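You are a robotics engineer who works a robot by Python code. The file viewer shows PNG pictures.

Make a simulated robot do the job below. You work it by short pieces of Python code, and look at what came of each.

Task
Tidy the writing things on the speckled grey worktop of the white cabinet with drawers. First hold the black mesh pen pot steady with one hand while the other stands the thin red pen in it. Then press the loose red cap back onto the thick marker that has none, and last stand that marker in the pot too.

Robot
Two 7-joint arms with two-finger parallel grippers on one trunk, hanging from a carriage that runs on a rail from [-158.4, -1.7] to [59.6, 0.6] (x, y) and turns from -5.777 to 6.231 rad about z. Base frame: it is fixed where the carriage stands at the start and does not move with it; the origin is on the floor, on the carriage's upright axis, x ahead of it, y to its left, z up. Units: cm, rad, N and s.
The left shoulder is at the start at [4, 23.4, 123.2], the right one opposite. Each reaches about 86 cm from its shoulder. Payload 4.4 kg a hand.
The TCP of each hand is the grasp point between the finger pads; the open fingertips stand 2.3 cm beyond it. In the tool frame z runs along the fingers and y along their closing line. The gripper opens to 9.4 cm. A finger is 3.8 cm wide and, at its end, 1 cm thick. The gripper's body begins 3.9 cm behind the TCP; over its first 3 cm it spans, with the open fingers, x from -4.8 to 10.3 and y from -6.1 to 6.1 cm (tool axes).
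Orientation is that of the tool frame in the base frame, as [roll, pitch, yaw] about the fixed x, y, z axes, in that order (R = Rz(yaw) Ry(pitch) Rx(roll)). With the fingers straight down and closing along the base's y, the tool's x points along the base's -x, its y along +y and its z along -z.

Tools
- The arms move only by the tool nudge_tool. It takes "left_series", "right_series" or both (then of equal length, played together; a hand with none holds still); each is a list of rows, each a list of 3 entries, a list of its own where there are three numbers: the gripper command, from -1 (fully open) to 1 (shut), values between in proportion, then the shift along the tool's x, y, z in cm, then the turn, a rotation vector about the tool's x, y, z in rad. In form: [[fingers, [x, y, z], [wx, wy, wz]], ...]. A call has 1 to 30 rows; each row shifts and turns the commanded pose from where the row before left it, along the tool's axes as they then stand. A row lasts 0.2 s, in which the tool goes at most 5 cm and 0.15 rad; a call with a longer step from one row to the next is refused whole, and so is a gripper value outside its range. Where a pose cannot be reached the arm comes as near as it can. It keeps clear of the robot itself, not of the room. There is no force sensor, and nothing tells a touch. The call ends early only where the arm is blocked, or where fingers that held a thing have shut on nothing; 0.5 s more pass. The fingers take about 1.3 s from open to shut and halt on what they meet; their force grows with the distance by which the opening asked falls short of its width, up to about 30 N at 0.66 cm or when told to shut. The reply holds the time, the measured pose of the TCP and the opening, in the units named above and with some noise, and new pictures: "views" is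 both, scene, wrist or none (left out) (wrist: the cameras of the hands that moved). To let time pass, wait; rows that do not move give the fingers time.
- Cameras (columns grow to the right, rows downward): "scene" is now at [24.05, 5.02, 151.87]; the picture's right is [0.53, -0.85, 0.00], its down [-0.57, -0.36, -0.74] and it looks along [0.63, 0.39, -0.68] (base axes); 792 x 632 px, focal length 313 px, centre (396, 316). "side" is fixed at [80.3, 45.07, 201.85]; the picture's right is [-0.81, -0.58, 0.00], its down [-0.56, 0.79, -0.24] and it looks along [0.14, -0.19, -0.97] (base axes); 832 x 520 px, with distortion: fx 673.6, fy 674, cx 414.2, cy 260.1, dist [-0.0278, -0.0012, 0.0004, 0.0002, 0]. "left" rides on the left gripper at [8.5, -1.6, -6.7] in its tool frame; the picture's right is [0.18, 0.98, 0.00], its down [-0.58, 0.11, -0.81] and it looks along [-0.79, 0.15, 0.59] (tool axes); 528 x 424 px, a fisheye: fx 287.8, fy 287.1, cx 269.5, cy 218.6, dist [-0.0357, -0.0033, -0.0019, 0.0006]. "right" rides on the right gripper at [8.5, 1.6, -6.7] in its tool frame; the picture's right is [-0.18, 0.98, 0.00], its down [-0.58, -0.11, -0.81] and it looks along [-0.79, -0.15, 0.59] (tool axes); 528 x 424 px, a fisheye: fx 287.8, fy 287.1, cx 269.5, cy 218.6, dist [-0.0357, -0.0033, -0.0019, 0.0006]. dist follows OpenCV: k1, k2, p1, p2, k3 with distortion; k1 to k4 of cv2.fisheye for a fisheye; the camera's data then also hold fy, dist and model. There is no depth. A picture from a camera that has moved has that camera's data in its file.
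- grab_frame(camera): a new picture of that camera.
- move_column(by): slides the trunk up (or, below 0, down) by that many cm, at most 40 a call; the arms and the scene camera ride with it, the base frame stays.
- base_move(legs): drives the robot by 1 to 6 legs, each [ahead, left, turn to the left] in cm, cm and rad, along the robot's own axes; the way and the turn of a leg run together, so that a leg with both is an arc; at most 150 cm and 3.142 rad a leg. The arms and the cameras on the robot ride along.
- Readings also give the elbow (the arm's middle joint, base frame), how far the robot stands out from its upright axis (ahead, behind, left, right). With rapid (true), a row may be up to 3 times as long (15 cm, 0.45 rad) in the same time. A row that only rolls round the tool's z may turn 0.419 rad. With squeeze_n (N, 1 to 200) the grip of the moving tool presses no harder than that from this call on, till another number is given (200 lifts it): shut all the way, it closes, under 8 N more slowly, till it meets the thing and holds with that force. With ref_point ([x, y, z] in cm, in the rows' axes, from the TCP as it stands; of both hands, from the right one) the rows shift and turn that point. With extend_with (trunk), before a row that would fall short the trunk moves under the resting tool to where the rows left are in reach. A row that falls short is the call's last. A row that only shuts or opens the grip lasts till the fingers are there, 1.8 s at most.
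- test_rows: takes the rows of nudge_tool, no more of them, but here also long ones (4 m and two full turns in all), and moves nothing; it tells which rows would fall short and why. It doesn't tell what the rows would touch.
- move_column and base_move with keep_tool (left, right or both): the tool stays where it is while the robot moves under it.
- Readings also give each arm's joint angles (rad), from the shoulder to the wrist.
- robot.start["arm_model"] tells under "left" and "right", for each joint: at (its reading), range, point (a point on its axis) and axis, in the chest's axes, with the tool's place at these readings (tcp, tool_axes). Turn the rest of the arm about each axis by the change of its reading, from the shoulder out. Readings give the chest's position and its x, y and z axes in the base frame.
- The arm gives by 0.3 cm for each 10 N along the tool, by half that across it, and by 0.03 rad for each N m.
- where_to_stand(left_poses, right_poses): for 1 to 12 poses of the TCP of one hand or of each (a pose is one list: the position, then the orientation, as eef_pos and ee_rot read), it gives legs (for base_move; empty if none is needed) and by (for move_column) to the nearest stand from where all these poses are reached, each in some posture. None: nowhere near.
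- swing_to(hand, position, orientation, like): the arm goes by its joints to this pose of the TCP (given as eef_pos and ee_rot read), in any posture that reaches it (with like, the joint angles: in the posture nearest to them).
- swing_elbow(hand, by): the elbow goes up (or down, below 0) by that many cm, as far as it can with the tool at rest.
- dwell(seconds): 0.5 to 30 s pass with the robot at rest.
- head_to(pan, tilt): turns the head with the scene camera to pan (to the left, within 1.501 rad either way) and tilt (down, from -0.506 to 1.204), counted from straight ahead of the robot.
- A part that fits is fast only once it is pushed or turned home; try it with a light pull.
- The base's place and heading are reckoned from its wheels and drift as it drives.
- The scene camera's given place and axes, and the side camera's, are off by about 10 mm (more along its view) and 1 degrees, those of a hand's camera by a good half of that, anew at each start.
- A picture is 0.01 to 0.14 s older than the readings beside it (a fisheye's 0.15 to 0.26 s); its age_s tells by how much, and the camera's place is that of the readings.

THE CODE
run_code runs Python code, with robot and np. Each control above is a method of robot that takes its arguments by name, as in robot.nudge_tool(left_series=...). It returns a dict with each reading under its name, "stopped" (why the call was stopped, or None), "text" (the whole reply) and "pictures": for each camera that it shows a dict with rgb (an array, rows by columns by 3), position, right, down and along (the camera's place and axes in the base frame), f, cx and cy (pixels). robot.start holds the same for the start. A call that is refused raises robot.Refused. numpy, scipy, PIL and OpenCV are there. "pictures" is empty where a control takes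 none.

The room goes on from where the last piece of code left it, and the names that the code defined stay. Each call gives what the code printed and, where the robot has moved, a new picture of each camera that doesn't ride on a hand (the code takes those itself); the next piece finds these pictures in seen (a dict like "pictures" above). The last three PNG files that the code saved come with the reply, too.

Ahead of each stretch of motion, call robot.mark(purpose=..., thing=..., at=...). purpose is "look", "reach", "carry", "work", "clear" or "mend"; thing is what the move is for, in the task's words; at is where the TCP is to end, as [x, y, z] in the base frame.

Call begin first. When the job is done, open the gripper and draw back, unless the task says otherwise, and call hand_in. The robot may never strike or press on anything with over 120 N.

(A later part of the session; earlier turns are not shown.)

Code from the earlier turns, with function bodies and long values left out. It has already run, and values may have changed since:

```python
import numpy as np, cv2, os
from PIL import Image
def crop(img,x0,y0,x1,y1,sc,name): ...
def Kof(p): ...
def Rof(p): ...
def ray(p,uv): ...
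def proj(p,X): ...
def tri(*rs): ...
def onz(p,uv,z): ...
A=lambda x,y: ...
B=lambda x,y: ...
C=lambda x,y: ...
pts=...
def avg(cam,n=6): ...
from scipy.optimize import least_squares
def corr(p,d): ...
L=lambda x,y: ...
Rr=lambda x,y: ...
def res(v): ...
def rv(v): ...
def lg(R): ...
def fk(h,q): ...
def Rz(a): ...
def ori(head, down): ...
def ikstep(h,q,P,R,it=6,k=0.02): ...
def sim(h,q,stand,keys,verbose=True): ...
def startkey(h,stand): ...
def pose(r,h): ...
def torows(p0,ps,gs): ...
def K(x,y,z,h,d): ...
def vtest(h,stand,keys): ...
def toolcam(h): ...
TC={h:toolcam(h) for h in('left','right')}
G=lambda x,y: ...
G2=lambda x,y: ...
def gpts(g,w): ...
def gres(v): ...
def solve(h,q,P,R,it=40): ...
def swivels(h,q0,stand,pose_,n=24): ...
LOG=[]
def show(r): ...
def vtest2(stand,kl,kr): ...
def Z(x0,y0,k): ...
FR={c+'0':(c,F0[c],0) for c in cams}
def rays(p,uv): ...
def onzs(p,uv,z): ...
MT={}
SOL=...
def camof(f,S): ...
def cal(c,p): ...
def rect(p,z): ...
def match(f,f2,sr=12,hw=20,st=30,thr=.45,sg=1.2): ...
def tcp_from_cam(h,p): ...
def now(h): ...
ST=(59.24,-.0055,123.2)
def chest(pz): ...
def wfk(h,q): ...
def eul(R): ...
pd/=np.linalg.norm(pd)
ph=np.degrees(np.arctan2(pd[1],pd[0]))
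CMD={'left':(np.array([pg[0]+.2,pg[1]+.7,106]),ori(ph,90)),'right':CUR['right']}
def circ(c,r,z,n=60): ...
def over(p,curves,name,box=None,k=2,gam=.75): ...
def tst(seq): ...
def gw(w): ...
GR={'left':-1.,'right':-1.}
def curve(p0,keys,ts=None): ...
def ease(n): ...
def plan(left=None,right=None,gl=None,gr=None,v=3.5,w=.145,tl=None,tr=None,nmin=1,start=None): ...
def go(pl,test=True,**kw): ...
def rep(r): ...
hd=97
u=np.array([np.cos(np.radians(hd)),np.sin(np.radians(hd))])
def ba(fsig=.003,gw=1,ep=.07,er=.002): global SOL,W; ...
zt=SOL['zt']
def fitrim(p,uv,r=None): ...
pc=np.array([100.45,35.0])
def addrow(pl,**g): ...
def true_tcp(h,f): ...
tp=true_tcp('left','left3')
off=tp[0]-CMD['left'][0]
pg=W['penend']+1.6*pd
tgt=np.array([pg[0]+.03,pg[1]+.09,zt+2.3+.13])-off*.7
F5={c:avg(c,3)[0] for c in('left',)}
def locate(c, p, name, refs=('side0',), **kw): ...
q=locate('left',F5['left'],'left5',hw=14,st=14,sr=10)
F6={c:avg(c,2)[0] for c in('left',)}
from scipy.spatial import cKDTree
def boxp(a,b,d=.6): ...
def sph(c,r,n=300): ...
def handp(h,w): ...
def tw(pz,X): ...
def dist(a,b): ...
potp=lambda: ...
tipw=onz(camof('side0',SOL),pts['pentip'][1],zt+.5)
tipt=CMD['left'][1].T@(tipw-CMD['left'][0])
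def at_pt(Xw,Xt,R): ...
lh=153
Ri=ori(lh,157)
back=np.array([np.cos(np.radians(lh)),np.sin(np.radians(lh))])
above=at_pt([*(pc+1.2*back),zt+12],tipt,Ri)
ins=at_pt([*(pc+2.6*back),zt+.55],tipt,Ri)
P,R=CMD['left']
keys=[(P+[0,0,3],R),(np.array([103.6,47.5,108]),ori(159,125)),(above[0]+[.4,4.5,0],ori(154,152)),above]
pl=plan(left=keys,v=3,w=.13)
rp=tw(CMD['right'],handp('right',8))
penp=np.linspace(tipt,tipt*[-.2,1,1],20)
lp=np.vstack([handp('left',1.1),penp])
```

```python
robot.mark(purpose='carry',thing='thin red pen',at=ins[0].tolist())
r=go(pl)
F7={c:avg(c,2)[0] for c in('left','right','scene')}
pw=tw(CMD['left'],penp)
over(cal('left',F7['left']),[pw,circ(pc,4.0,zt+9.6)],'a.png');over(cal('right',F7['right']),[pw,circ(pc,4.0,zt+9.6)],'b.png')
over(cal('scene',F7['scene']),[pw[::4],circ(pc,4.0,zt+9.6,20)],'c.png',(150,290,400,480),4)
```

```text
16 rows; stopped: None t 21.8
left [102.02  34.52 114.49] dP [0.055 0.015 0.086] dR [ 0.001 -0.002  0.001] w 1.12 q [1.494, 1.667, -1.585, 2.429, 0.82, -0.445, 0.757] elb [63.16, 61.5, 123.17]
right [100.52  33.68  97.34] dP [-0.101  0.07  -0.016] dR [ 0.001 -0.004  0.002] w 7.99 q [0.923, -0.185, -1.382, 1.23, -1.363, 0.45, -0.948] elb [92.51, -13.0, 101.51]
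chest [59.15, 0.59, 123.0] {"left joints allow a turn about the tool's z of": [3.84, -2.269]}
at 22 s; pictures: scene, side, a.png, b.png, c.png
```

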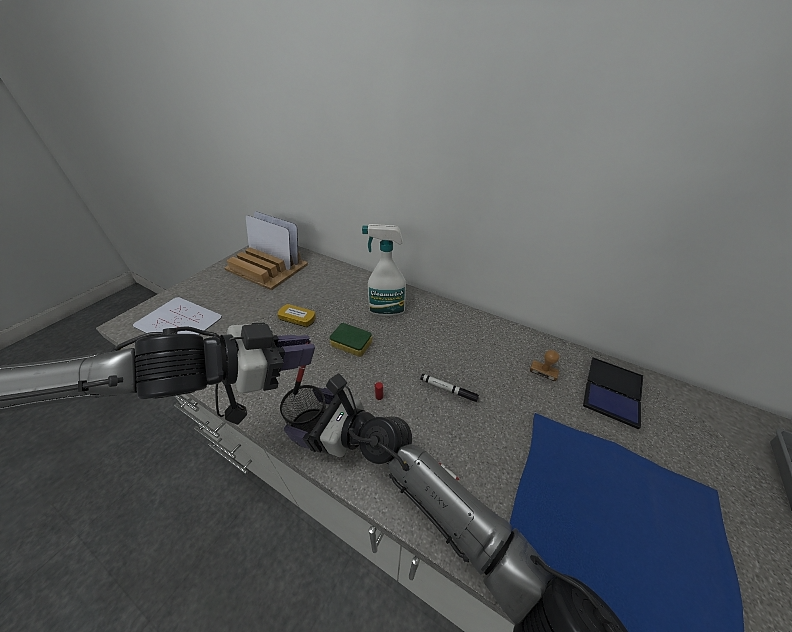

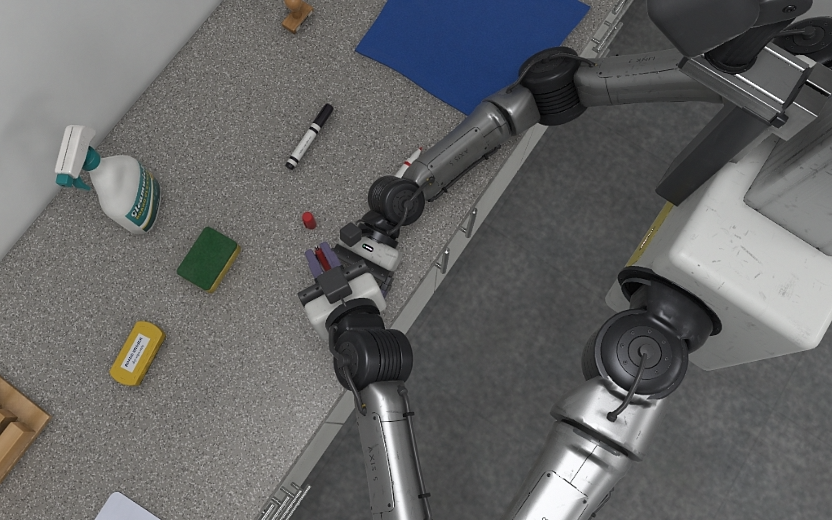

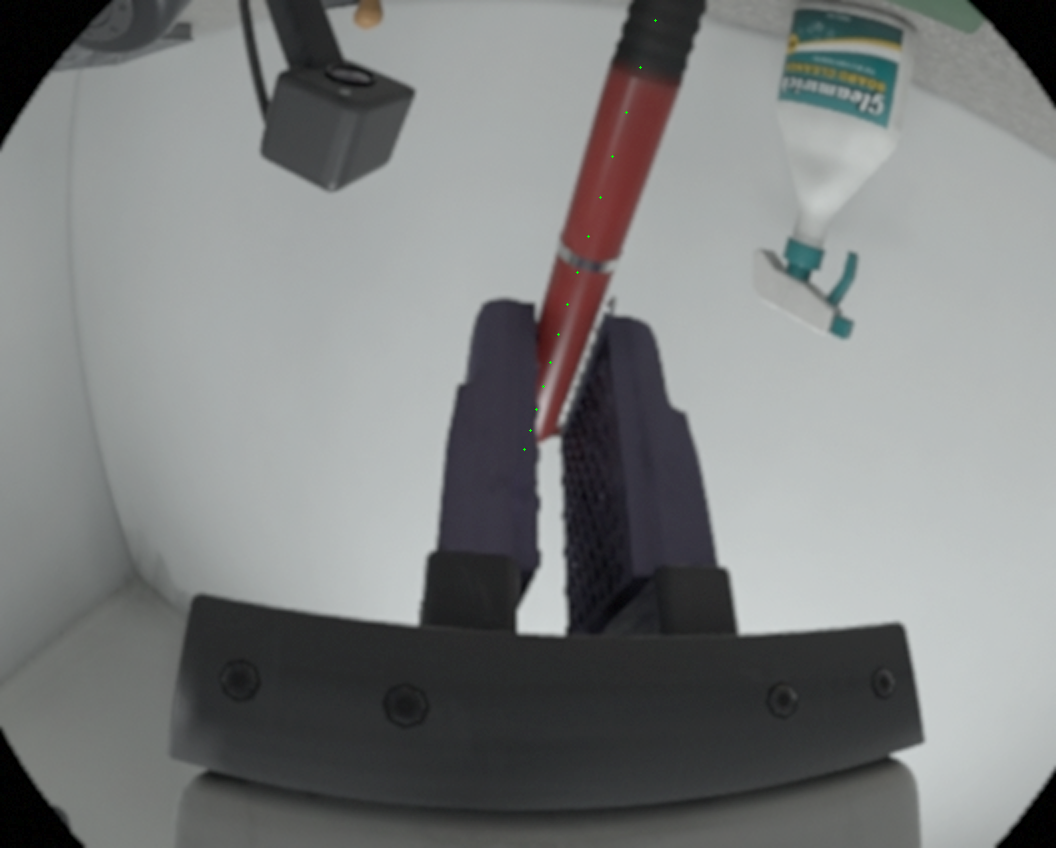

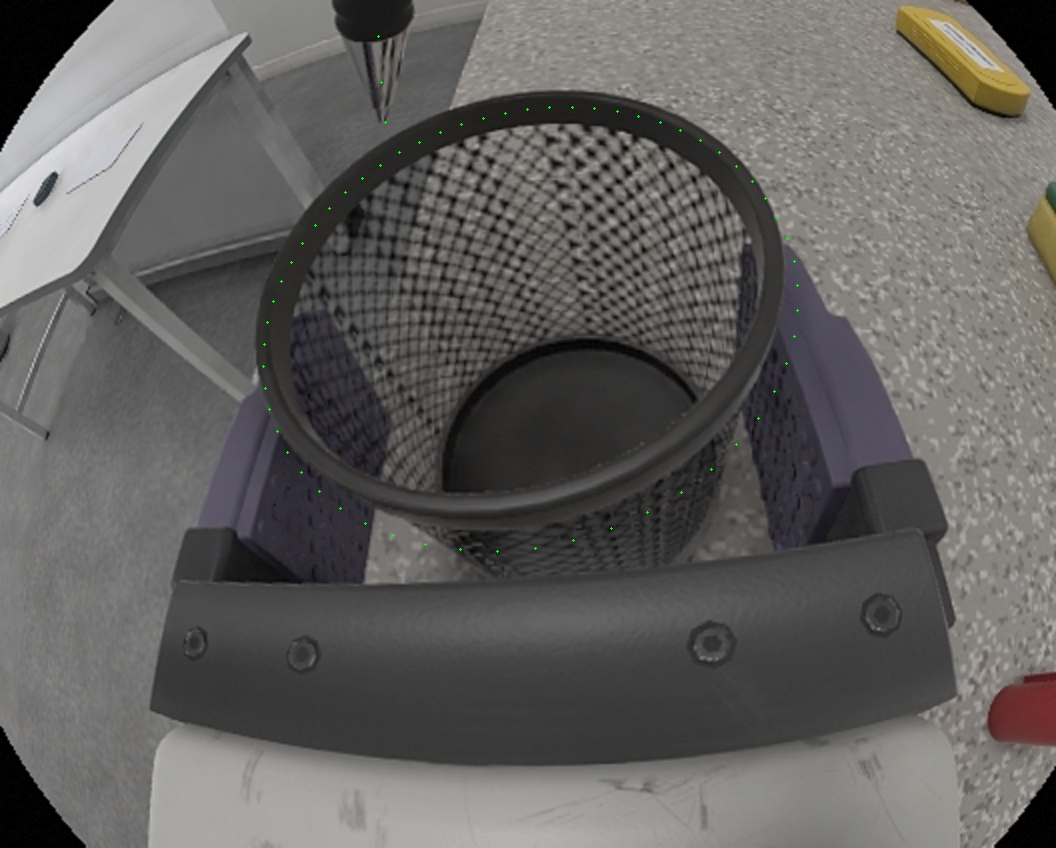

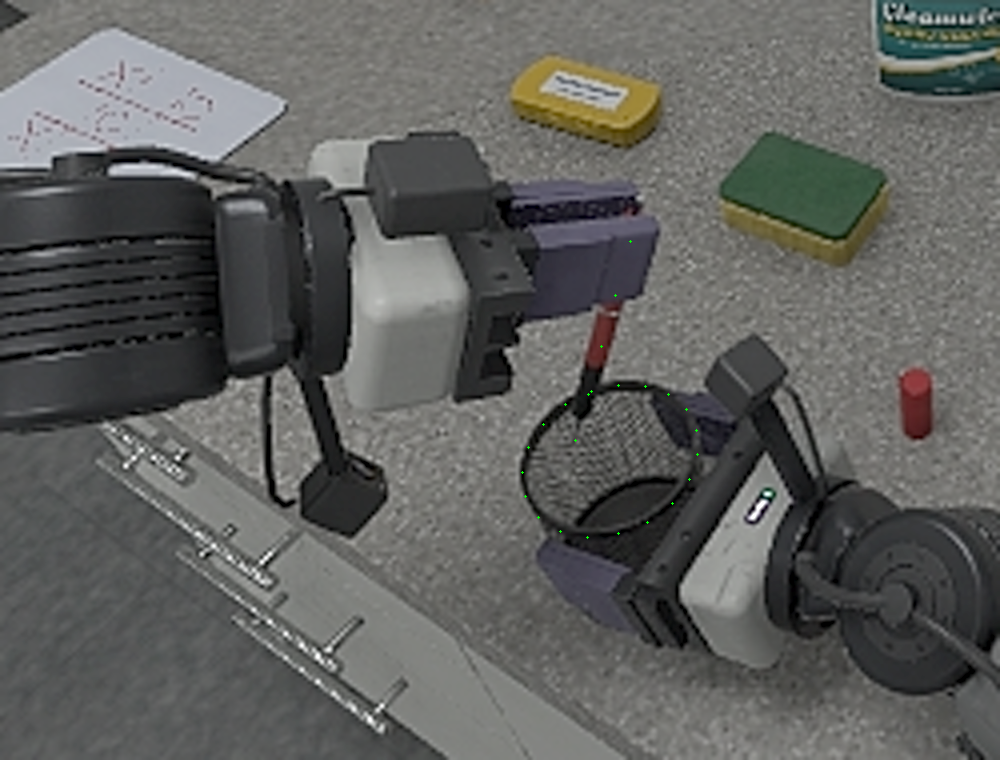

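```python
ins=at_pt([*(pc+2.5*back+[0,.15]),zt+.5],tipt,ori(lh,155))
print(dist(tw(ins,handp('left',2.4)),potp()),dist(tw(ins,handp('left',2.4)),rp))
r=go(plan(left=[ins],v=1.9))
F8={c:avg(c,2)[0] for c in('left','right','scene')}
pw=tw(CMD['left'],penp)
over(cal('left',F8['left']),[pw],'a.png');over(cal('right',F8['right']),[pw],'b.png',gam=.6)
```

```text
0.4888179195057322 1.416005563706318
8 rows; stopped: None t 23.7
left [101.23  35.14 102.87] dP [0.069 0.075 0.07 ] dR [ 0.001  0.001 -0.003] w 1.12 q [1.4, 1.609, -1.887, 2.346, 0.0, -0.319, 1.347] elb [64.95, 61.75, 121.89]
right [100.53  33.69  97.34] dP [-0.091  0.08  -0.016] dR [-0.    -0.003 -0.001] w 7.99 q [0.923, -0.185, -1.382, 1.23, -1.361, 0.45, -0.946] elb [92.51, -13.0, 101.51]
chest [59.17, 0.59, 123.01] {"left joints allow a turn about the tool's z of": [4.363, -1.745]}
at 24 s; pictures: scene, side, a.png, b.png
```

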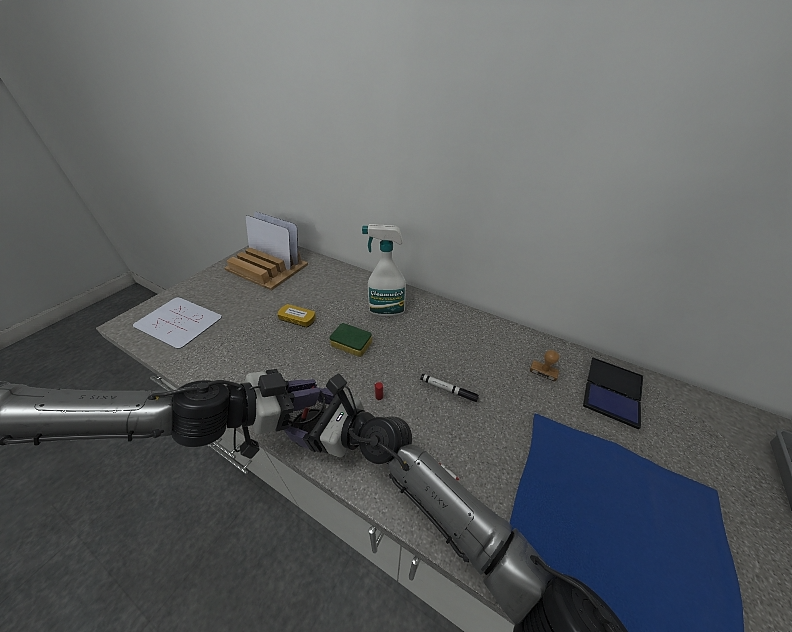

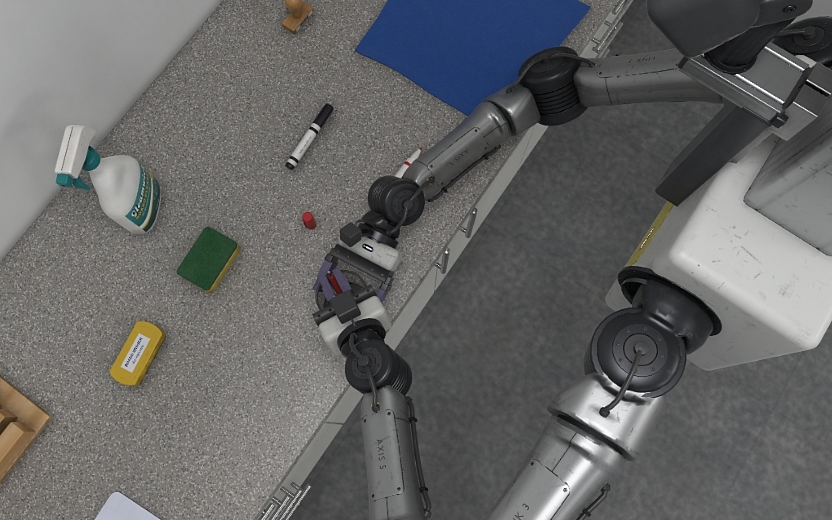

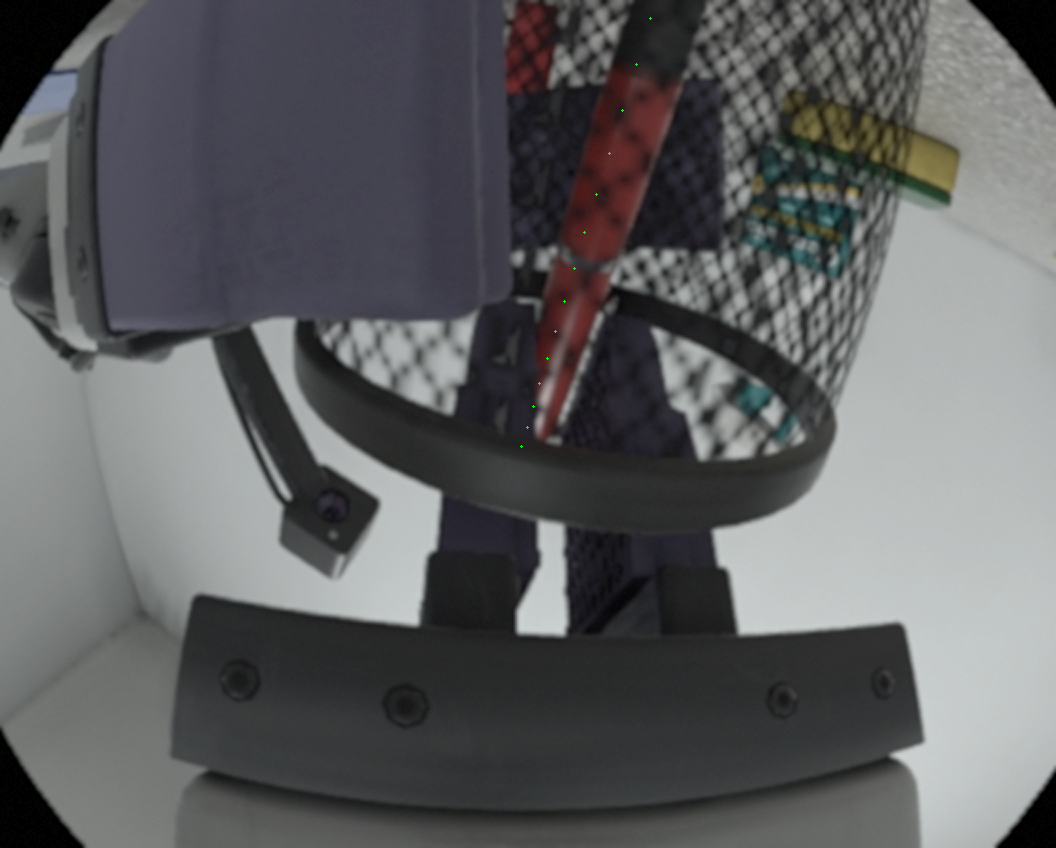

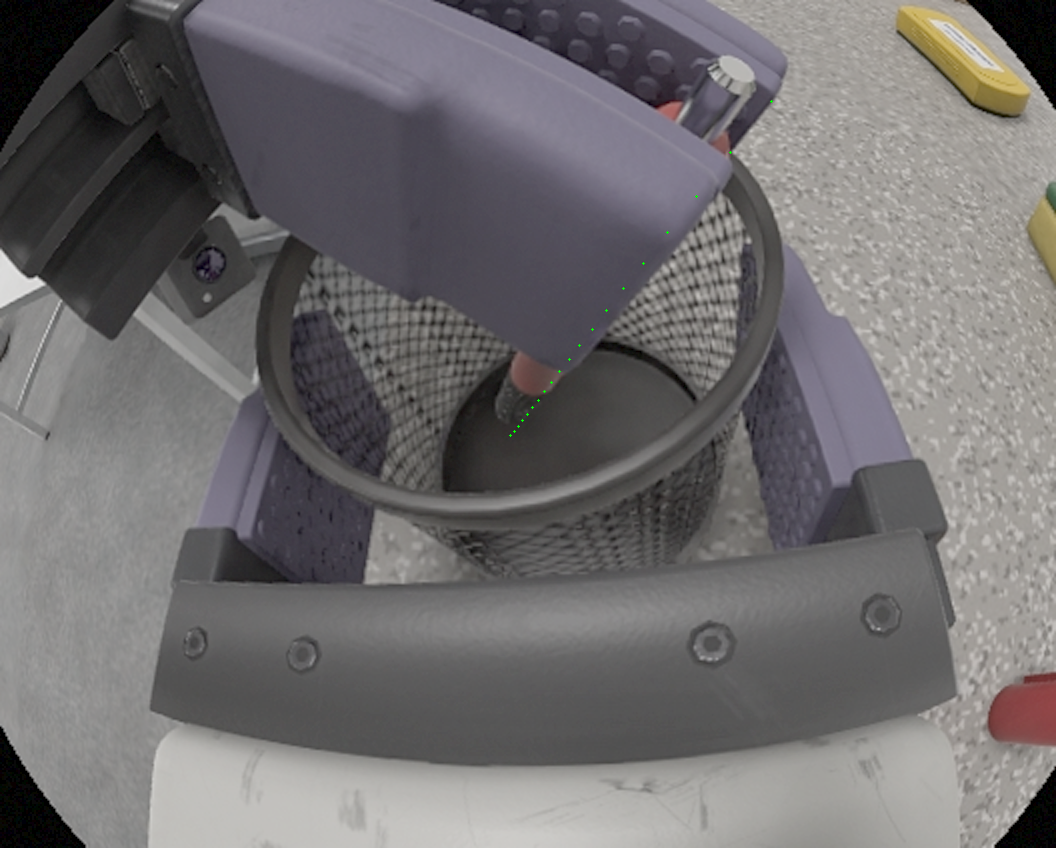

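```python
P,R=CMD['left'];up=(P+[-1.0,1.2,9],ori(lh+2,150))
robot.mark(purpose='clear',thing='thin red pen',at=up[0].tolist())
def prerow(pl,n=1,**g):
    out,pp=pl
    for h in pp:
        for i in range(n): out[h+'_series'].insert(0,[float(g.get(h,GR[h])),[0,0,0],[0,0,0]]);pp[h].insert(0,CMD[h])
    return pl
r=go(prerow(plan(left=[(P+[-.3,.15,3],R),up],gl=gw(2.0),v=2.2),2,left=gw(2.0)))
F9={c:avg(c,2)[0] for c in('left','right','scene')}
over(cal('right',F9['right']),[],'b.png',gam=.6)
over(cal('scene',F9['scene']),[],'c.png',(200,330,400,480),5)
```

```text
8 rows; stopped: None t 26.2
left [100.14  36.33 111.86] dP [-0.021  0.065  0.06 ] dR [ 0.    -0.002 -0.001] w 2.02 q [1.33, 1.721, -1.473, 2.436, 0.922, -0.485, 0.658] elb [61.3, 61.66, 123.7]
right [100.53  33.68  97.34] dP [-0.091  0.07  -0.016] dR [ 0.002 -0.003 -0.001] w 7.99 q [0.923, -0.185, -1.382, 1.23, -1.361, 0.45, -0.948] elb [92.51, -13.0, 101.51]
chest [59.15, 0.59, 123.0] {"left joints allow a turn about the tool's z of": [5.934, -2.443]}
at 26 s; pictures: scene, side, b.png, c.png
```

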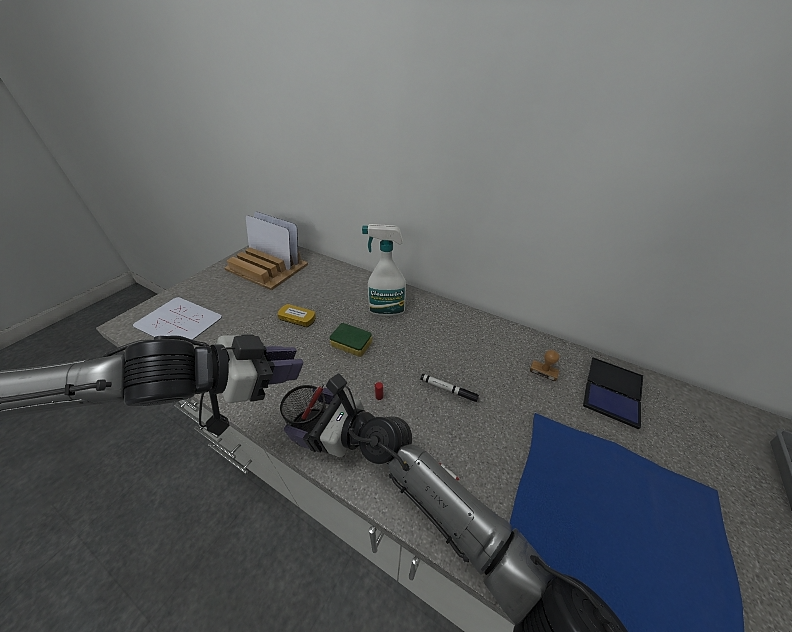

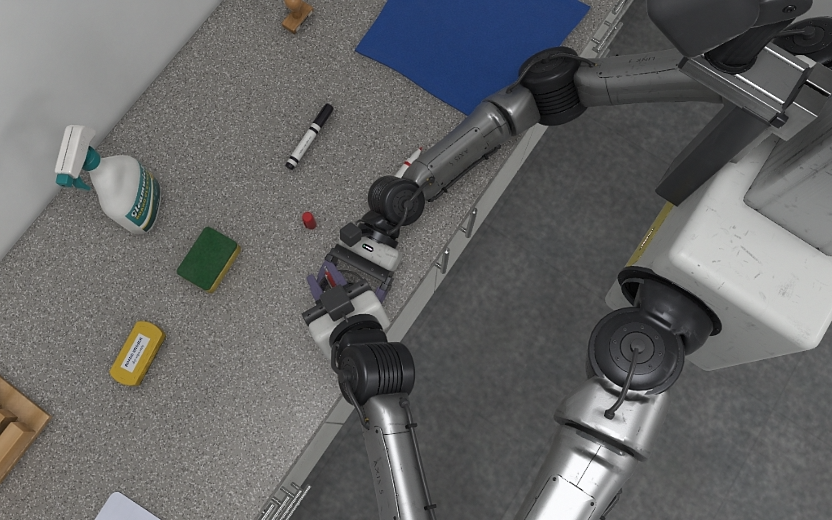

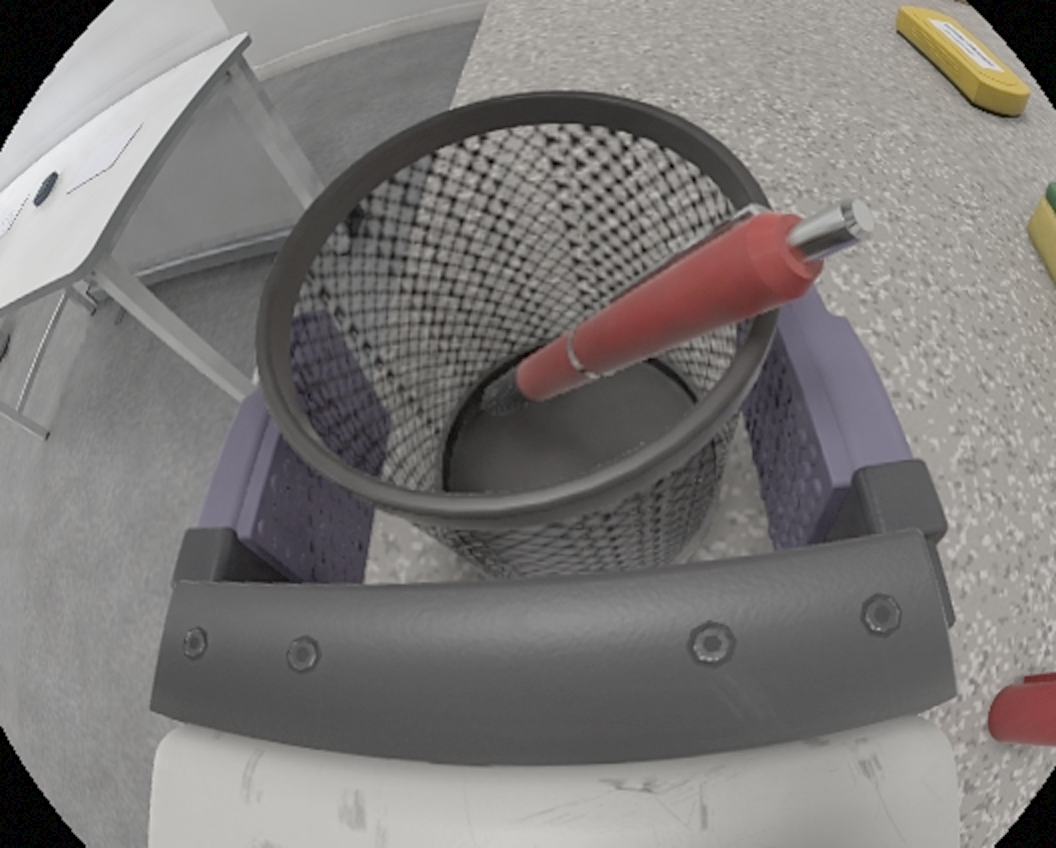

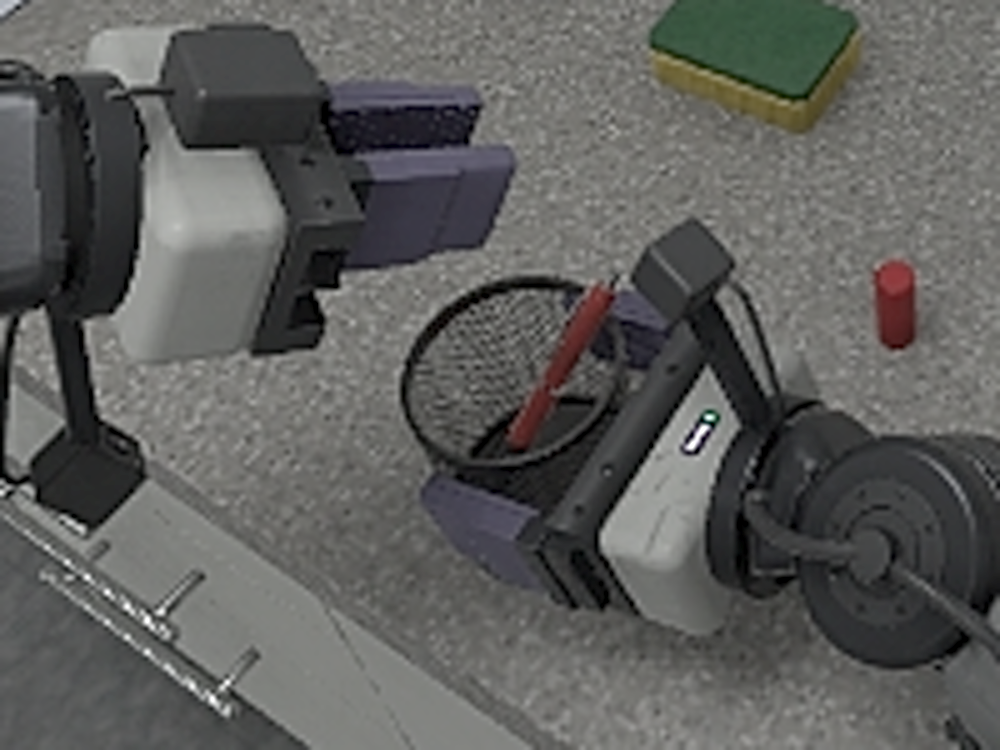

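```python
cc=(W['captop']+W['capbot'])/2
tiles=[]
for nm,p in[('side0',camof('side0',SOL)),('left1',camof('left1',SOL)),('left3',camof('left3',SOL)),('left5',camof('left5',SOL)),('right3',camof('right3',SOL)),('scene1',camof('scene1',SOL))]:
    v=cc-p['position'];D=np.linalg.norm(v);v/=D;ri=np.cross(v,[0,0,1]);ri/=np.linalg.norm(ri);dn=np.cross(v,ri)
    g=np.linspace(-3,3,420);X=cc+g[None,:,None]*ri+g[:,None,None]*dn
    uv=proj(p,X.reshape(-1,3)).reshape(420,420,2).astype(np.float32);im=cv2.remap(p['rgb'],uv[...,0],uv[...,1],cv2.INTER_CUBIC);im=(255*(im/255.)**.65).astype(np.uint8)
    cv2.putText(im,'%s from %.0f el %.0f'%(nm,np.degrees(np.arctan2(-v[1],-v[0])),np.degrees(np.arcsin(-v[2]))),(5,20),0,.6,(255,255,0),1);tiles.append(im)
Image.fromarray(np.vstack([np.hstack(tiles[:3]),np.hstack(tiles[3:])])).save('a.png')
```

```text
at 26 s; pictures: a.png
```

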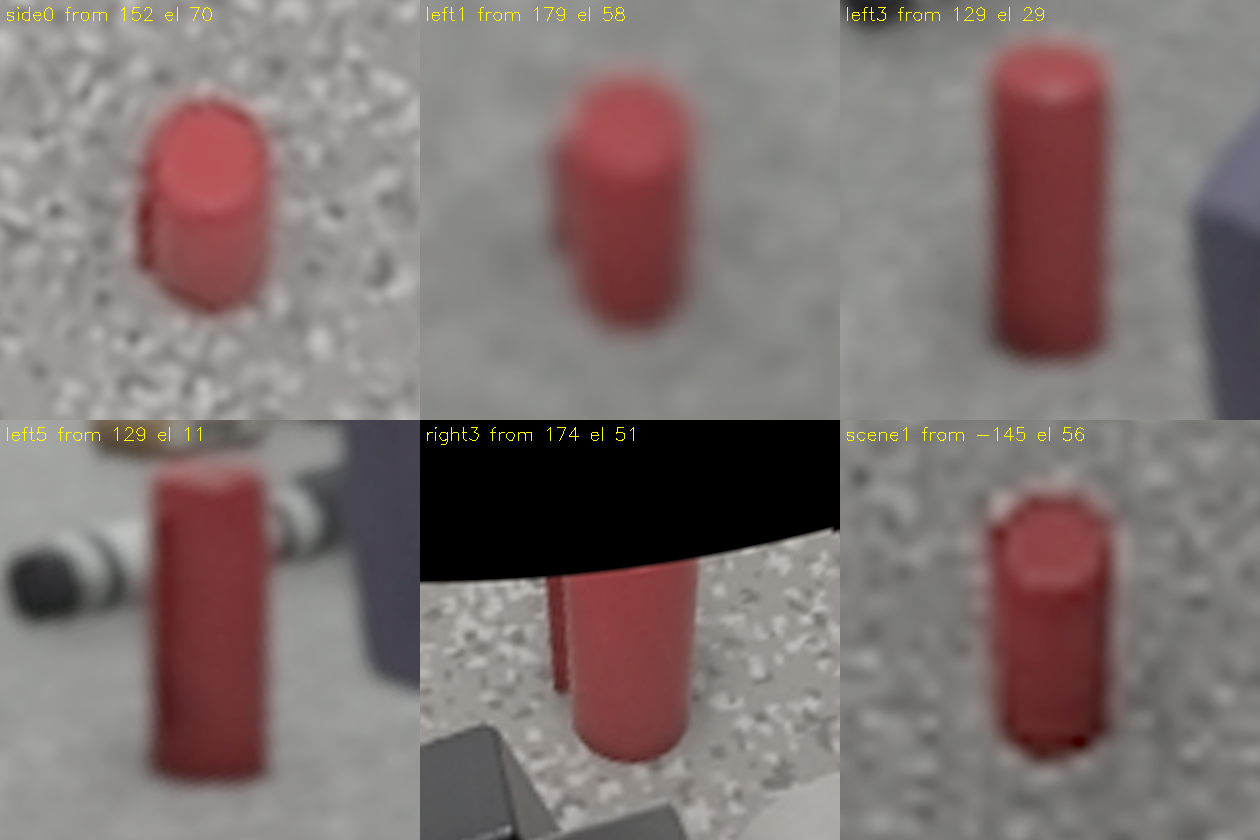

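```python
for nm,pz,qi in[('grasp',K(106.6,10.7,93.5,-89,90),[1.2,.2,-1.4,1.6,-1.8,1.6,2.8]),('asm20',K(109,21,107,20,0),[1.5,-.1,-2,1.8,-3,1.4,2]),('asm0',K(112,20,107,0,0),[1.5,-.1,-2,1.8,-3,1.4,2]),('asm45',K(110,24,107,45,0),[1.5,-.1,-2,1.8,-3,1.,2])]:
    print(nm)
    for q,e in swivels('right',qi,ST,pz,13)[::3]:
        print('  ',q.round(2),e.round(0),'clr %.1f'%np.hypot(max(93.5-e[0],0),max(e[2]-91,0)))
```

```text
grasp
   [ 1.89 -0.26 -2.42  1.45 -0.96  0.76  2.85] [ 98. -11. 132.] clr 41.1
   [ 1.76 -0.14 -2.22  1.45 -1.25  0.94  2.97] [100. -15. 128.] clr 37.1
   [ 1.59 -0.04 -1.99  1.45 -1.5   1.15  3.02] [100. -19. 123.] clr 31.6
   [ 1.4   0.01 -1.74  1.45 -1.72  1.38  3.01] [100. -21. 116.] clr 25.4
   [ 1.21  0.02 -1.49  1.45 -1.94  1.6   2.96] [ 98. -21. 110.] clr 19.0
   [ 1.02 -0.02 -1.24  1.45 -2.18  1.79  2.85] [ 95. -20. 104.] clr 13.4
   [ 0.85 -0.1  -1.01  1.45 -2.44  1.95  2.7 ] [ 92. -17. 100.] clr 9.1
   [ 0.71 -0.2  -0.81  1.45 -2.72  2.06  2.51] [ 88. -13.  97.] clr 8.0
   [ 0.59 -0.33 -0.62  1.45 -3.02  2.11  2.3 ] [85. -9. 96.] clr 10.0
asm20
   [ 2.3  -0.88 -2.7   1.67 -2.5   1.21  3.06] [ 82.   7. 136.] clr 46.7
   [ 2.13 -0.67 -2.56  1.67 -2.66  1.36  2.81] [ 89.   1. 136.] clr 45.3
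   [ 1.95 -0.47 -2.4   1.67 -2.83  1.46  2.55] [ 94.  -4. 133.] clr 42.1
   [ 1.76 -0.31 -2.22  1.67 -3.03  1.52  2.29] [ 98.  -9. 128.] clr 37.1
   [ 1.56 -0.19 -2.03  1.67 -3.22  1.53  2.03] [ 99. -13. 121.] clr 30.5
   [ 1.34 -0.11 -1.82  1.67 -3.41  1.48  1.77] [ 99. -16. 114.] clr 23.1
   [ 1.12 -0.08 -1.6   1.67 -3.58  1.39  1.52] [ 96. -17. 107.] clr 15.8
   [ 0.88 -0.1  -1.38  1.67 -3.74  1.26  1.28] [ 92. -16. 100.] clr 9.3
   [ 0.65 -0.17 -1.16  1.67 -3.86  1.09  1.05] [ 86. -14.  95.] clr 8.2
asm0
   [ 2.2  -0.89 -2.73  1.46 -2.11  1.22  2.78] [ 83.   7. 134.] clr 44.4
   [ 2.05 -0.69 -2.56  1.46 -2.32  1.43  2.62] [ 89.   2. 134.] clr 42.8
   [ 1.88 -0.53 -2.38  1.46 -2.55  1.59  2.44] [ 94.  -2. 131.] clr 39.7
   [ 1.71 -0.39 -2.19  1.46 -2.81  1.69  2.22] [ 97.  -7. 126.] clr 35.0
   [ 1.52 -0.29 -2.    1.46 -3.07  1.74  2.  ] [ 98. -10. 120.] clr 29.3
   [ 1.33 -0.22 -1.8   1.46 -3.33  1.73  1.77] [ 98. -12. 114.] clr 23.0
   [ 1.13 -0.2  -1.59  1.46 -3.58  1.66  1.55] [ 96. -13. 108.] clr 16.7
   [ 0.92 -0.22 -1.38  1.46 -3.82  1.53  1.35] [ 92. -12. 102.] clr 11.0
   [ 0.71 -0.28 -1.16  1.46 -4.04  1.36  1.18] [ 87. -10.  97.] clr 9.0
asm45
   [ 2.19 -0.77 -2.79  1.63 -3.11  1.19  3.23] [ 86.   4. 136.] clr 45.6
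   [ 2.06 -0.55 -2.61  1.63 -3.22  1.19  2.93] [ 92.  -2. 135.] clr 44.4
   [ 1.9  -0.35 -2.42  1.63 -3.33  1.15  2.64] [ 96.  -8. 132.] clr 41.2
   [ 1.72 -0.19 -2.21  1.63 -3.43  1.08  2.34] [ 99. -14. 127.] clr 35.7
   [ 1.52 -0.08 -1.98  1.63 -3.5   1.    2.05] [100. -17. 120.] clr 28.9
   [ 1.3  -0.01 -1.75  1.63 -3.54  0.9   1.76] [ 99. -20. 113.] clr 21.7
   [ 1.08  0.   -1.51  1.63 -3.55  0.81  1.46] [ 96. -20. 106.] clr 14.9
   [ 0.88 -0.03 -1.29  1.63 -3.51  0.71  1.14] [ 92. -19. 100.] clr 9.2
   [ 0.7  -0.11 -1.09  1.63 -3.43  0.64  0.81] [ 88. -16.  96.] clr 7.3
at 26 s; pictures: none, as the robot has not moved
```

```python
md=W['mtip']-W['mend'];md[2]=0;md/=np.linalg.norm(md);mh=np.degrees(np.arctan2(md[1],md[0]));mg=W['mend']+6.45*md;print(mh,mg)
capp=lambda:np.vstack([circ(cc,1.1,z,12) for z in np.linspace(zt,zt+4.3,8)])
pen_in=np.linspace([*(pc+3.7*back),zt+.4],[*(pc-5.3*back),zt+12],20)
offp=K(*(pc-9*u),zt+10.5,hd-3,12)
qr=np.array(r['right_joint angles']);q1,e=solve('right',qr,*chest(offp));print(q1,e,wfk('right',q1)[2][3])
prem=K(mg[0],mg[1],zt+11.5,mh,90)
for q,e in swivels('right',[1.4,0,-1.6,1.45,1.3,-1.6,-.15],ST,prem,7)[::3]: print(q.round(2),e.round(0))
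q2,e=solve('right',np.array([1.45,0,-1.6,1.45,1.4,-1.6,-.15]),*chest(prem))
lp=tw(CMD['left'],handp('left',2))
for t in np.linspace(0,1,11):
    P,R,pt=wfk('right',q1+(q2-q1)*t);H=tw((P,R),handp('right',9.4))
    print(P,R[:,2],'minz %.1f cap %.1f pot %.1f pen %.1f left %.1f'%(H[:,2].min(),dist(H,capp()),dist(H,potp()),dist(H,pen_in),dist(H,lp)),pt[3].round(0))
```

```text
-89.04041554555813 [106.599  10.711  91.88 ]
[ 1.037  0.047 -1.452  1.539 -1.469  0.338 -0.654] 0.0002591935014605623 [ 95.638 -21.678 104.421]
[ 1.81 -0.04 -1.99  1.52  1.85 -1.17 -0.15] [100. -19. 131.]
[ 1.61  0.02 -1.75  1.52  1.62 -1.39 -0.11] [101. -21. 124.]
[ 1.41  0.03 -1.5   1.52  1.41 -1.62 -0.12] [100. -21. 117.]
[ 1.22 -0.   -1.26  1.52  1.19 -1.84 -0.18] [ 99. -20. 111.]
[ 1.04 -0.08 -1.04  1.52  0.94 -2.04 -0.3 ] [ 96. -17. 106.]
[101.547  26.067 101.456] [-0.068  0.976 -0.208] minz 97.7 cap 7.0 pot 3.9 pen 3.7 left 8.8 [ 96. -22. 104.]
[103.478  26.506 105.59 ] [ 0.014  0.999 -0.034] minz 99.6 cap 8.1 pot 5.0 pen 4.6 left 4.8 [ 96. -22. 106.]
[106.434  26.311 108.667] [0.163 0.984 0.074] minz 101.0 cap 8.9 pot 8.2 pen 6.3 left 3.7 [ 97. -22. 107.]
[109.869  25.564 110.304] [0.344 0.935 0.091] minz 102.4 cap 9.3 pot 10.6 pen 8.9 left 5.6 [ 98. -22. 108.]
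[113.119  24.348 110.396] [0.516 0.856 0.013] minz 103.7 cap 8.8 pot 12.0 pen 11.1 left 10.7 [ 98. -22. 110.]
[115.536  22.736 109.143] [ 0.639  0.754 -0.15 ] minz 102.7 cap 7.6 pot 13.2 pen 12.1 left 12.5 [ 99. -22. 111.]
[116.613  20.787 107.006] [ 0.683  0.631 -0.368] minz 100.4 cap 6.6 pot 14.2 pen 13.0 left 14.4 [ 99. -22. 113.]
[116.088  18.555 104.626] [ 0.63   0.491 -0.602] minz 98.2 cap 6.9 pot 14.8 pen 13.8 left 15.8 [100. -21. 114.]
[113.99   16.09  102.696] [ 0.483  0.336 -0.808] minz 97.1 cap 9.4 pot 15.2 pen 14.6 left 16.4 [100. -21. 116.]
[110.643  13.453 101.833] [ 0.262  0.171 -0.95 ] minz 97.7 cap 11.9 pot 15.8 pen 15.8 left 16.7 [100. -21. 117.]
[106.599  10.711 102.456] [ 0. -0. -1.] minz 100.2 cap 14.4 pot 17.1 pen 17.6 left 17.0 [100. -21. 119.]
at 26 s; pictures: none, as the robot has not moved
```

```python
offp=K(*(pc-10.5*u),zt+10.5,hd-4,12)
robot.mark(purpose='clear',thing='black mesh pen pot',at=offp[0].tolist())
P,R=CMD['right']
lmid=K(104,38.5,113,185,115)
pl=prerow(plan(left=[lmid],right=[(P+[*(-4*u),1.0],R),offp],gl=gw(3.6),gr=-1,v=2.5),1,right=-1)
for a,b in zip(pl[1]['left'],pl[1]['right']):
    A_=tw(a,handp('left',3.6));B_=tw(b,handp('right',9.4));print('%.1f %.1f %.1f %.1f'%(dist(A_,B_),dist(A_,potp()),dist(B_,potp()),dist(B_,pen_in)),end=' | ')
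r=go(pl)
q1=np.array(r['right_joint angles']);lp=tw(CMD['left'],handp('left',3.6))
for t in np.linspace(0,1,11):
    P,R,pt=wfk('right',q1+(q2-q1)*t);H=tw((P,R),handp('right',9.4))
    print(P,'minz %.1f cap %.1f pot %.1f pen %.1f left %.1f'%(H[:,2].min(),dist(H,capp()),dist(H,potp()),dist(H,pen_in),dist(H,lp)),pt[3].round(0))
```

```text
2.9 8.0 0.5 2.2 | 3.4 8.3 0.6 2.2 | 4.5 8.4 0.6 2.2 | 6.1 8.5 1.1 2.2 | 7.8 8.7 1.8 2.3 | 9.6 8.9 2.7 2.9 | 10.6 9.2 3.7 3.8 | 10.8 9.4 4.6 4.7 | 11.0 9.5 5.0 5.2 | 9 rows; stopped: None t 29.0
left [104.04  38.66 112.91] dP [ 0.04  0.16 -0.09] dR [-0.    -0.003 -0.002] w 3.63 q [1.449, 1.379, -1.285, 2.224, 1.3, -1.454, 0.935] elb [73.74, 59.89, 122.32]
right [101.93  24.87 101.54] dP [0.2   0.292 0.084] dR [ 0.002 -0.004  0.002] w 9.36 q [1.037, 0.08, -1.445, 1.576, -1.513, 0.333, -0.607] elb [95.72, -22.92, 104.29]
chest [59.14, 0.59, 123.0] {"left joints allow a turn about the tool's z of": [3.84, -2.094], "right joints allow a turn about the tool's z of": [6.109, -2.269]}
[101.827  24.853 101.812] minz 98.0 cap 6.9 pot 4.8 pen 5.0 left 10.6 [ 96. -23. 104.]
[103.605  25.392 105.958] minz 99.9 cap 8.3 pot 5.8 pen 5.6 left 8.2 [ 96. -23. 106.]
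[106.474  25.302 109.072] minz 101.3 cap 9.3 pot 9.0 pen 7.2 left 6.1 [ 97. -23. 107.]
[109.882  24.671 110.739] minz 102.6 cap 9.8 pot 11.4 pen 9.6 left 6.2 [ 98. -22. 108.]
[113.152  23.579 110.832] minz 103.9 cap 9.3 pot 12.7 pen 11.7 left 8.7 [ 98. -22. 110.]
[115.611  22.098 109.54 ] minz 103.1 cap 8.2 pot 13.9 pen 12.7 left 13.2 [ 99. -22. 111.]
[116.726  20.281 107.328] minz 100.7 cap 7.1 pot 14.7 pen 13.5 left 14.8 [ 99. -22. 113.]
[116.216  18.18  104.85 ] minz 98.4 cap 7.3 pot 15.2 pen 14.2 left 16.2 [100. -22. 114.]
[114.101  15.843 102.822] minz 97.2 cap 9.5 pot 15.4 pen 14.9 left 16.9 [100. -22. 116.]
[110.707  13.33  101.879] minz 97.7 cap 12.0 pot 16.0 pen 15.9 left 16.7 [100. -22. 117.]
[106.599  10.711 102.456] minz 100.2 cap 14.4 pot 17.1 pen 17.6 left 16.6 [100. -21. 119.]
at 29 s; pictures: scene, side
```

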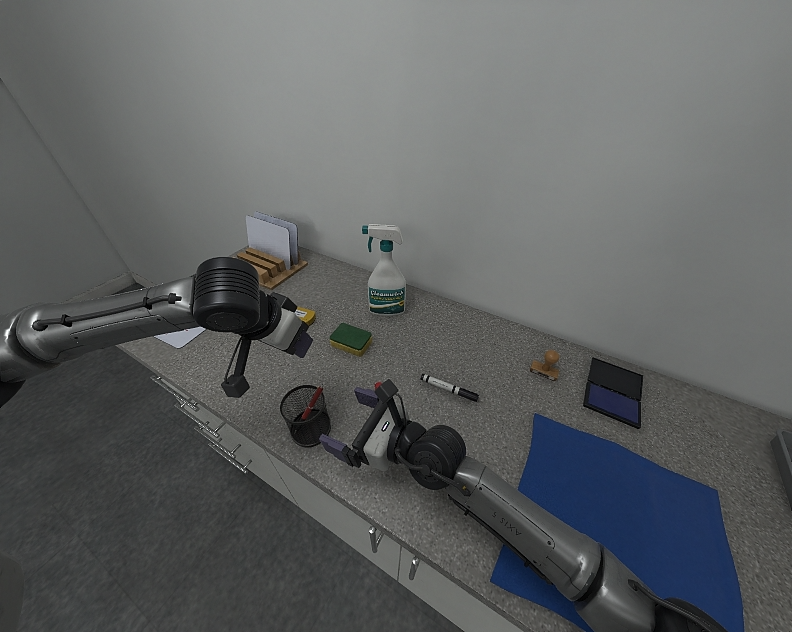

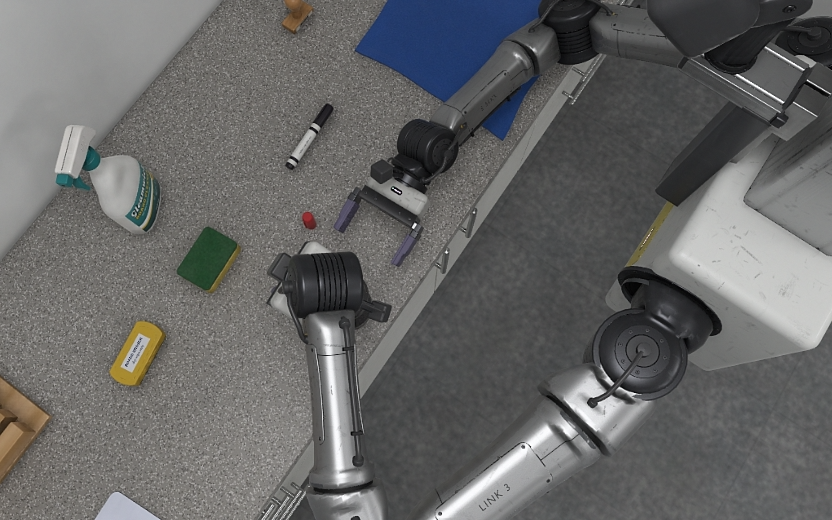

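```python
prem=K(mg[0],mg[1],zt+12,mh,90)
robot.mark(purpose='reach',thing='thick marker that has no cap',at=[float(mg[0]),float(mg[1]),float(zt+2.5)])
r=robot.swing_to(hand='right',position=prem[0].tolist(),orientation=eul(prem[1]),like=[float(x) for x in q2]);LOG.append(r);print(r['stopped']);CMD['right']=prem;rep(r)
F10={c:avg(c,3)[0] for c in('right',)}
q=locate('right',F10['right'],'right10',hw=16,st=16,sr=10)
print(true_tcp('right','right10')[0],prem[0])
over(q,[np.linspace(W['mend'],W['mtip'],24),np.linspace(W['capbot'],W['captop'],4),circ(pc,4.1,zt),circ(pc,4,zt+9.6)],'a.png')
```

```text
None
left [104.01  38.67 112.9 ] dP [ 0.01  0.17 -0.1 ] dR [-0.    -0.003 -0.002] w 3.63 q [1.508, 1.382, -1.349, 2.225, 1.306, -1.442, 0.939] elb [73.67, 60.14, 123.22]
right [106.63  10.65 102.85] dP [ 0.031 -0.061 -0.106] dR [0.003 0.002 0.   ] w 9.36 q [1.433, 0.037, -1.508, 1.52, 1.431, -1.62, -0.119] elb [100.31, -21.3, 118.04]
chest [59.27, 0.59, 122.93] {}
right10 side0 321 [ 0.088 -0.199  0.   ]
right10 side0 319 [0.007 0.002 0.   ]
right10 e [-0.171 -0.073 -0.066  0.001  0.     0.004] med 0.012621934742178098
[106.744  10.705 102.971] [106.599  10.711 102.956]
at 34 s; pictures: scene, side, a.png
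```

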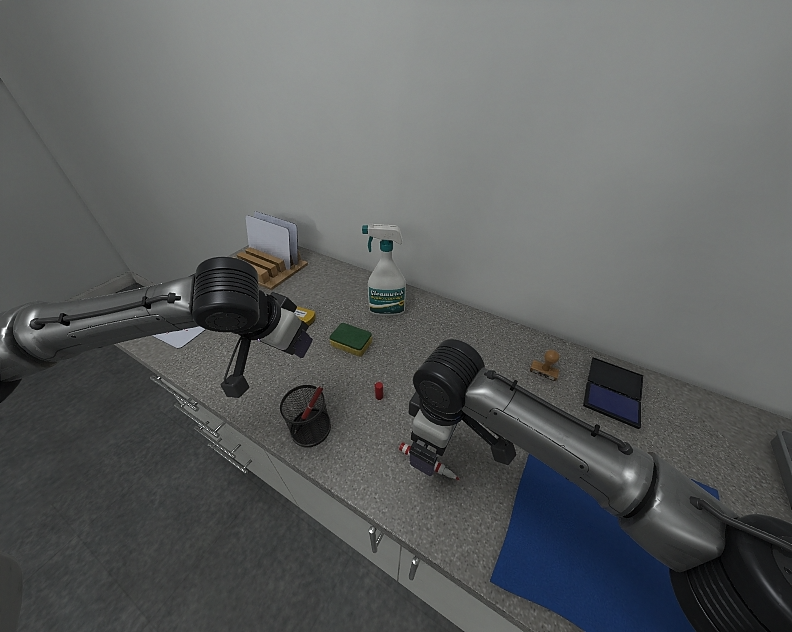

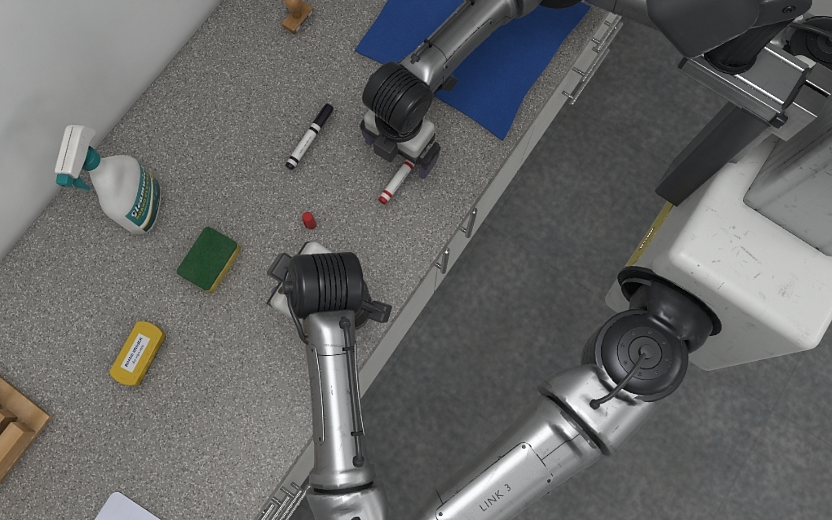

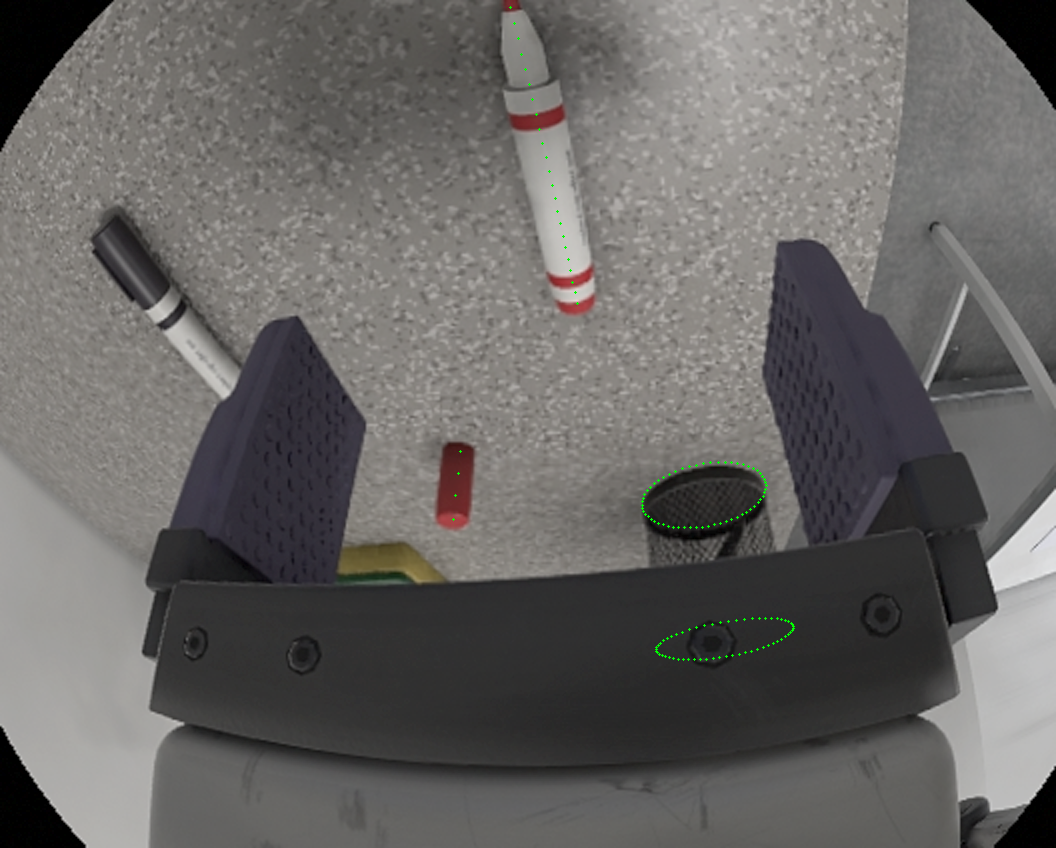

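```python
cc=np.array([114.29,27.25]);LH=280
gm=K(mg[0]-.12,mg[1],zt+2.3+.17,mh,90)
precap=K(cc[0],cc[1]+.05,zt+8.3,LH,90);gcap=K(cc[0],cc[1]+.05,zt+4.0,LH,90)
AX=np.array([110.5,22.5]);Ra=ori(10,0)
asm=at_pt([*AX,104],np.array([0,0,1.6]),Ra)
seq=[(precap,gm),(gcap,gm),(K(114.3,28,104,LH,90),K(106.5,11,100,mh,90)),(K(*AX,116,LH,90),asm),(K(*AX,110.5,LH,90),asm),(K(*AX,112,LH,90),(asm[0]-7*Ra[:,2],Ra)),(K(101,37,117,LH,90),(asm[0]+[-10,-10,3],Ra)),(K(101,37,105,LH,90),(asm[0]+[-10,-10,3],Ra))]
print(tst(seq))
print(dist(tw(gcap,handp('left',3.6)),tw(gm,handp('right',4))))
pl=plan(left=[K(112.8,29,104,268,92),precap],right=[gm],gr=gw(4),v=3)
for a,b in zip(pl[1]['left'],pl[1]['right']):
    A_=tw(a,handp('left',3.6));B_=tw(b,handp('right',6));print('%.1f %.1f %.1f %.1f'%(dist(A_,B_),dist(A_,potp()),dist(A_,pen_in),dist(A_,capp())),end=' | ')
print(robot.test_rows(**pl[0])['text'])
```

```text
every row is in reach
5.44628406109087
16.4 9.5 7.7 19.0 | 15.5 9.4 7.4 18.4 | 14.2 9.1 7.1 17.6 | 12.5 8.7 6.8 16.7 | 10.3 8.2 6.5 15.7 | 8.2 7.6 5.9 14.6 | 6.3 6.9 4.9 13.4 | 4.6 6.2 3.9 12.2 | 3.4 5.7 3.2 10.9 | 2.6 5.6 3.2 9.7 | 2.3 5.6 3.7 8.4 | 2.6 5.7 4.3 7.1 | 3.4 6.5 5.3 5.4 | 4.5 6.9 4.8 3.0 | 5.2 6.8 5.2 1.8 | every row is in reach
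at 34 s; pictures: scene, side
```

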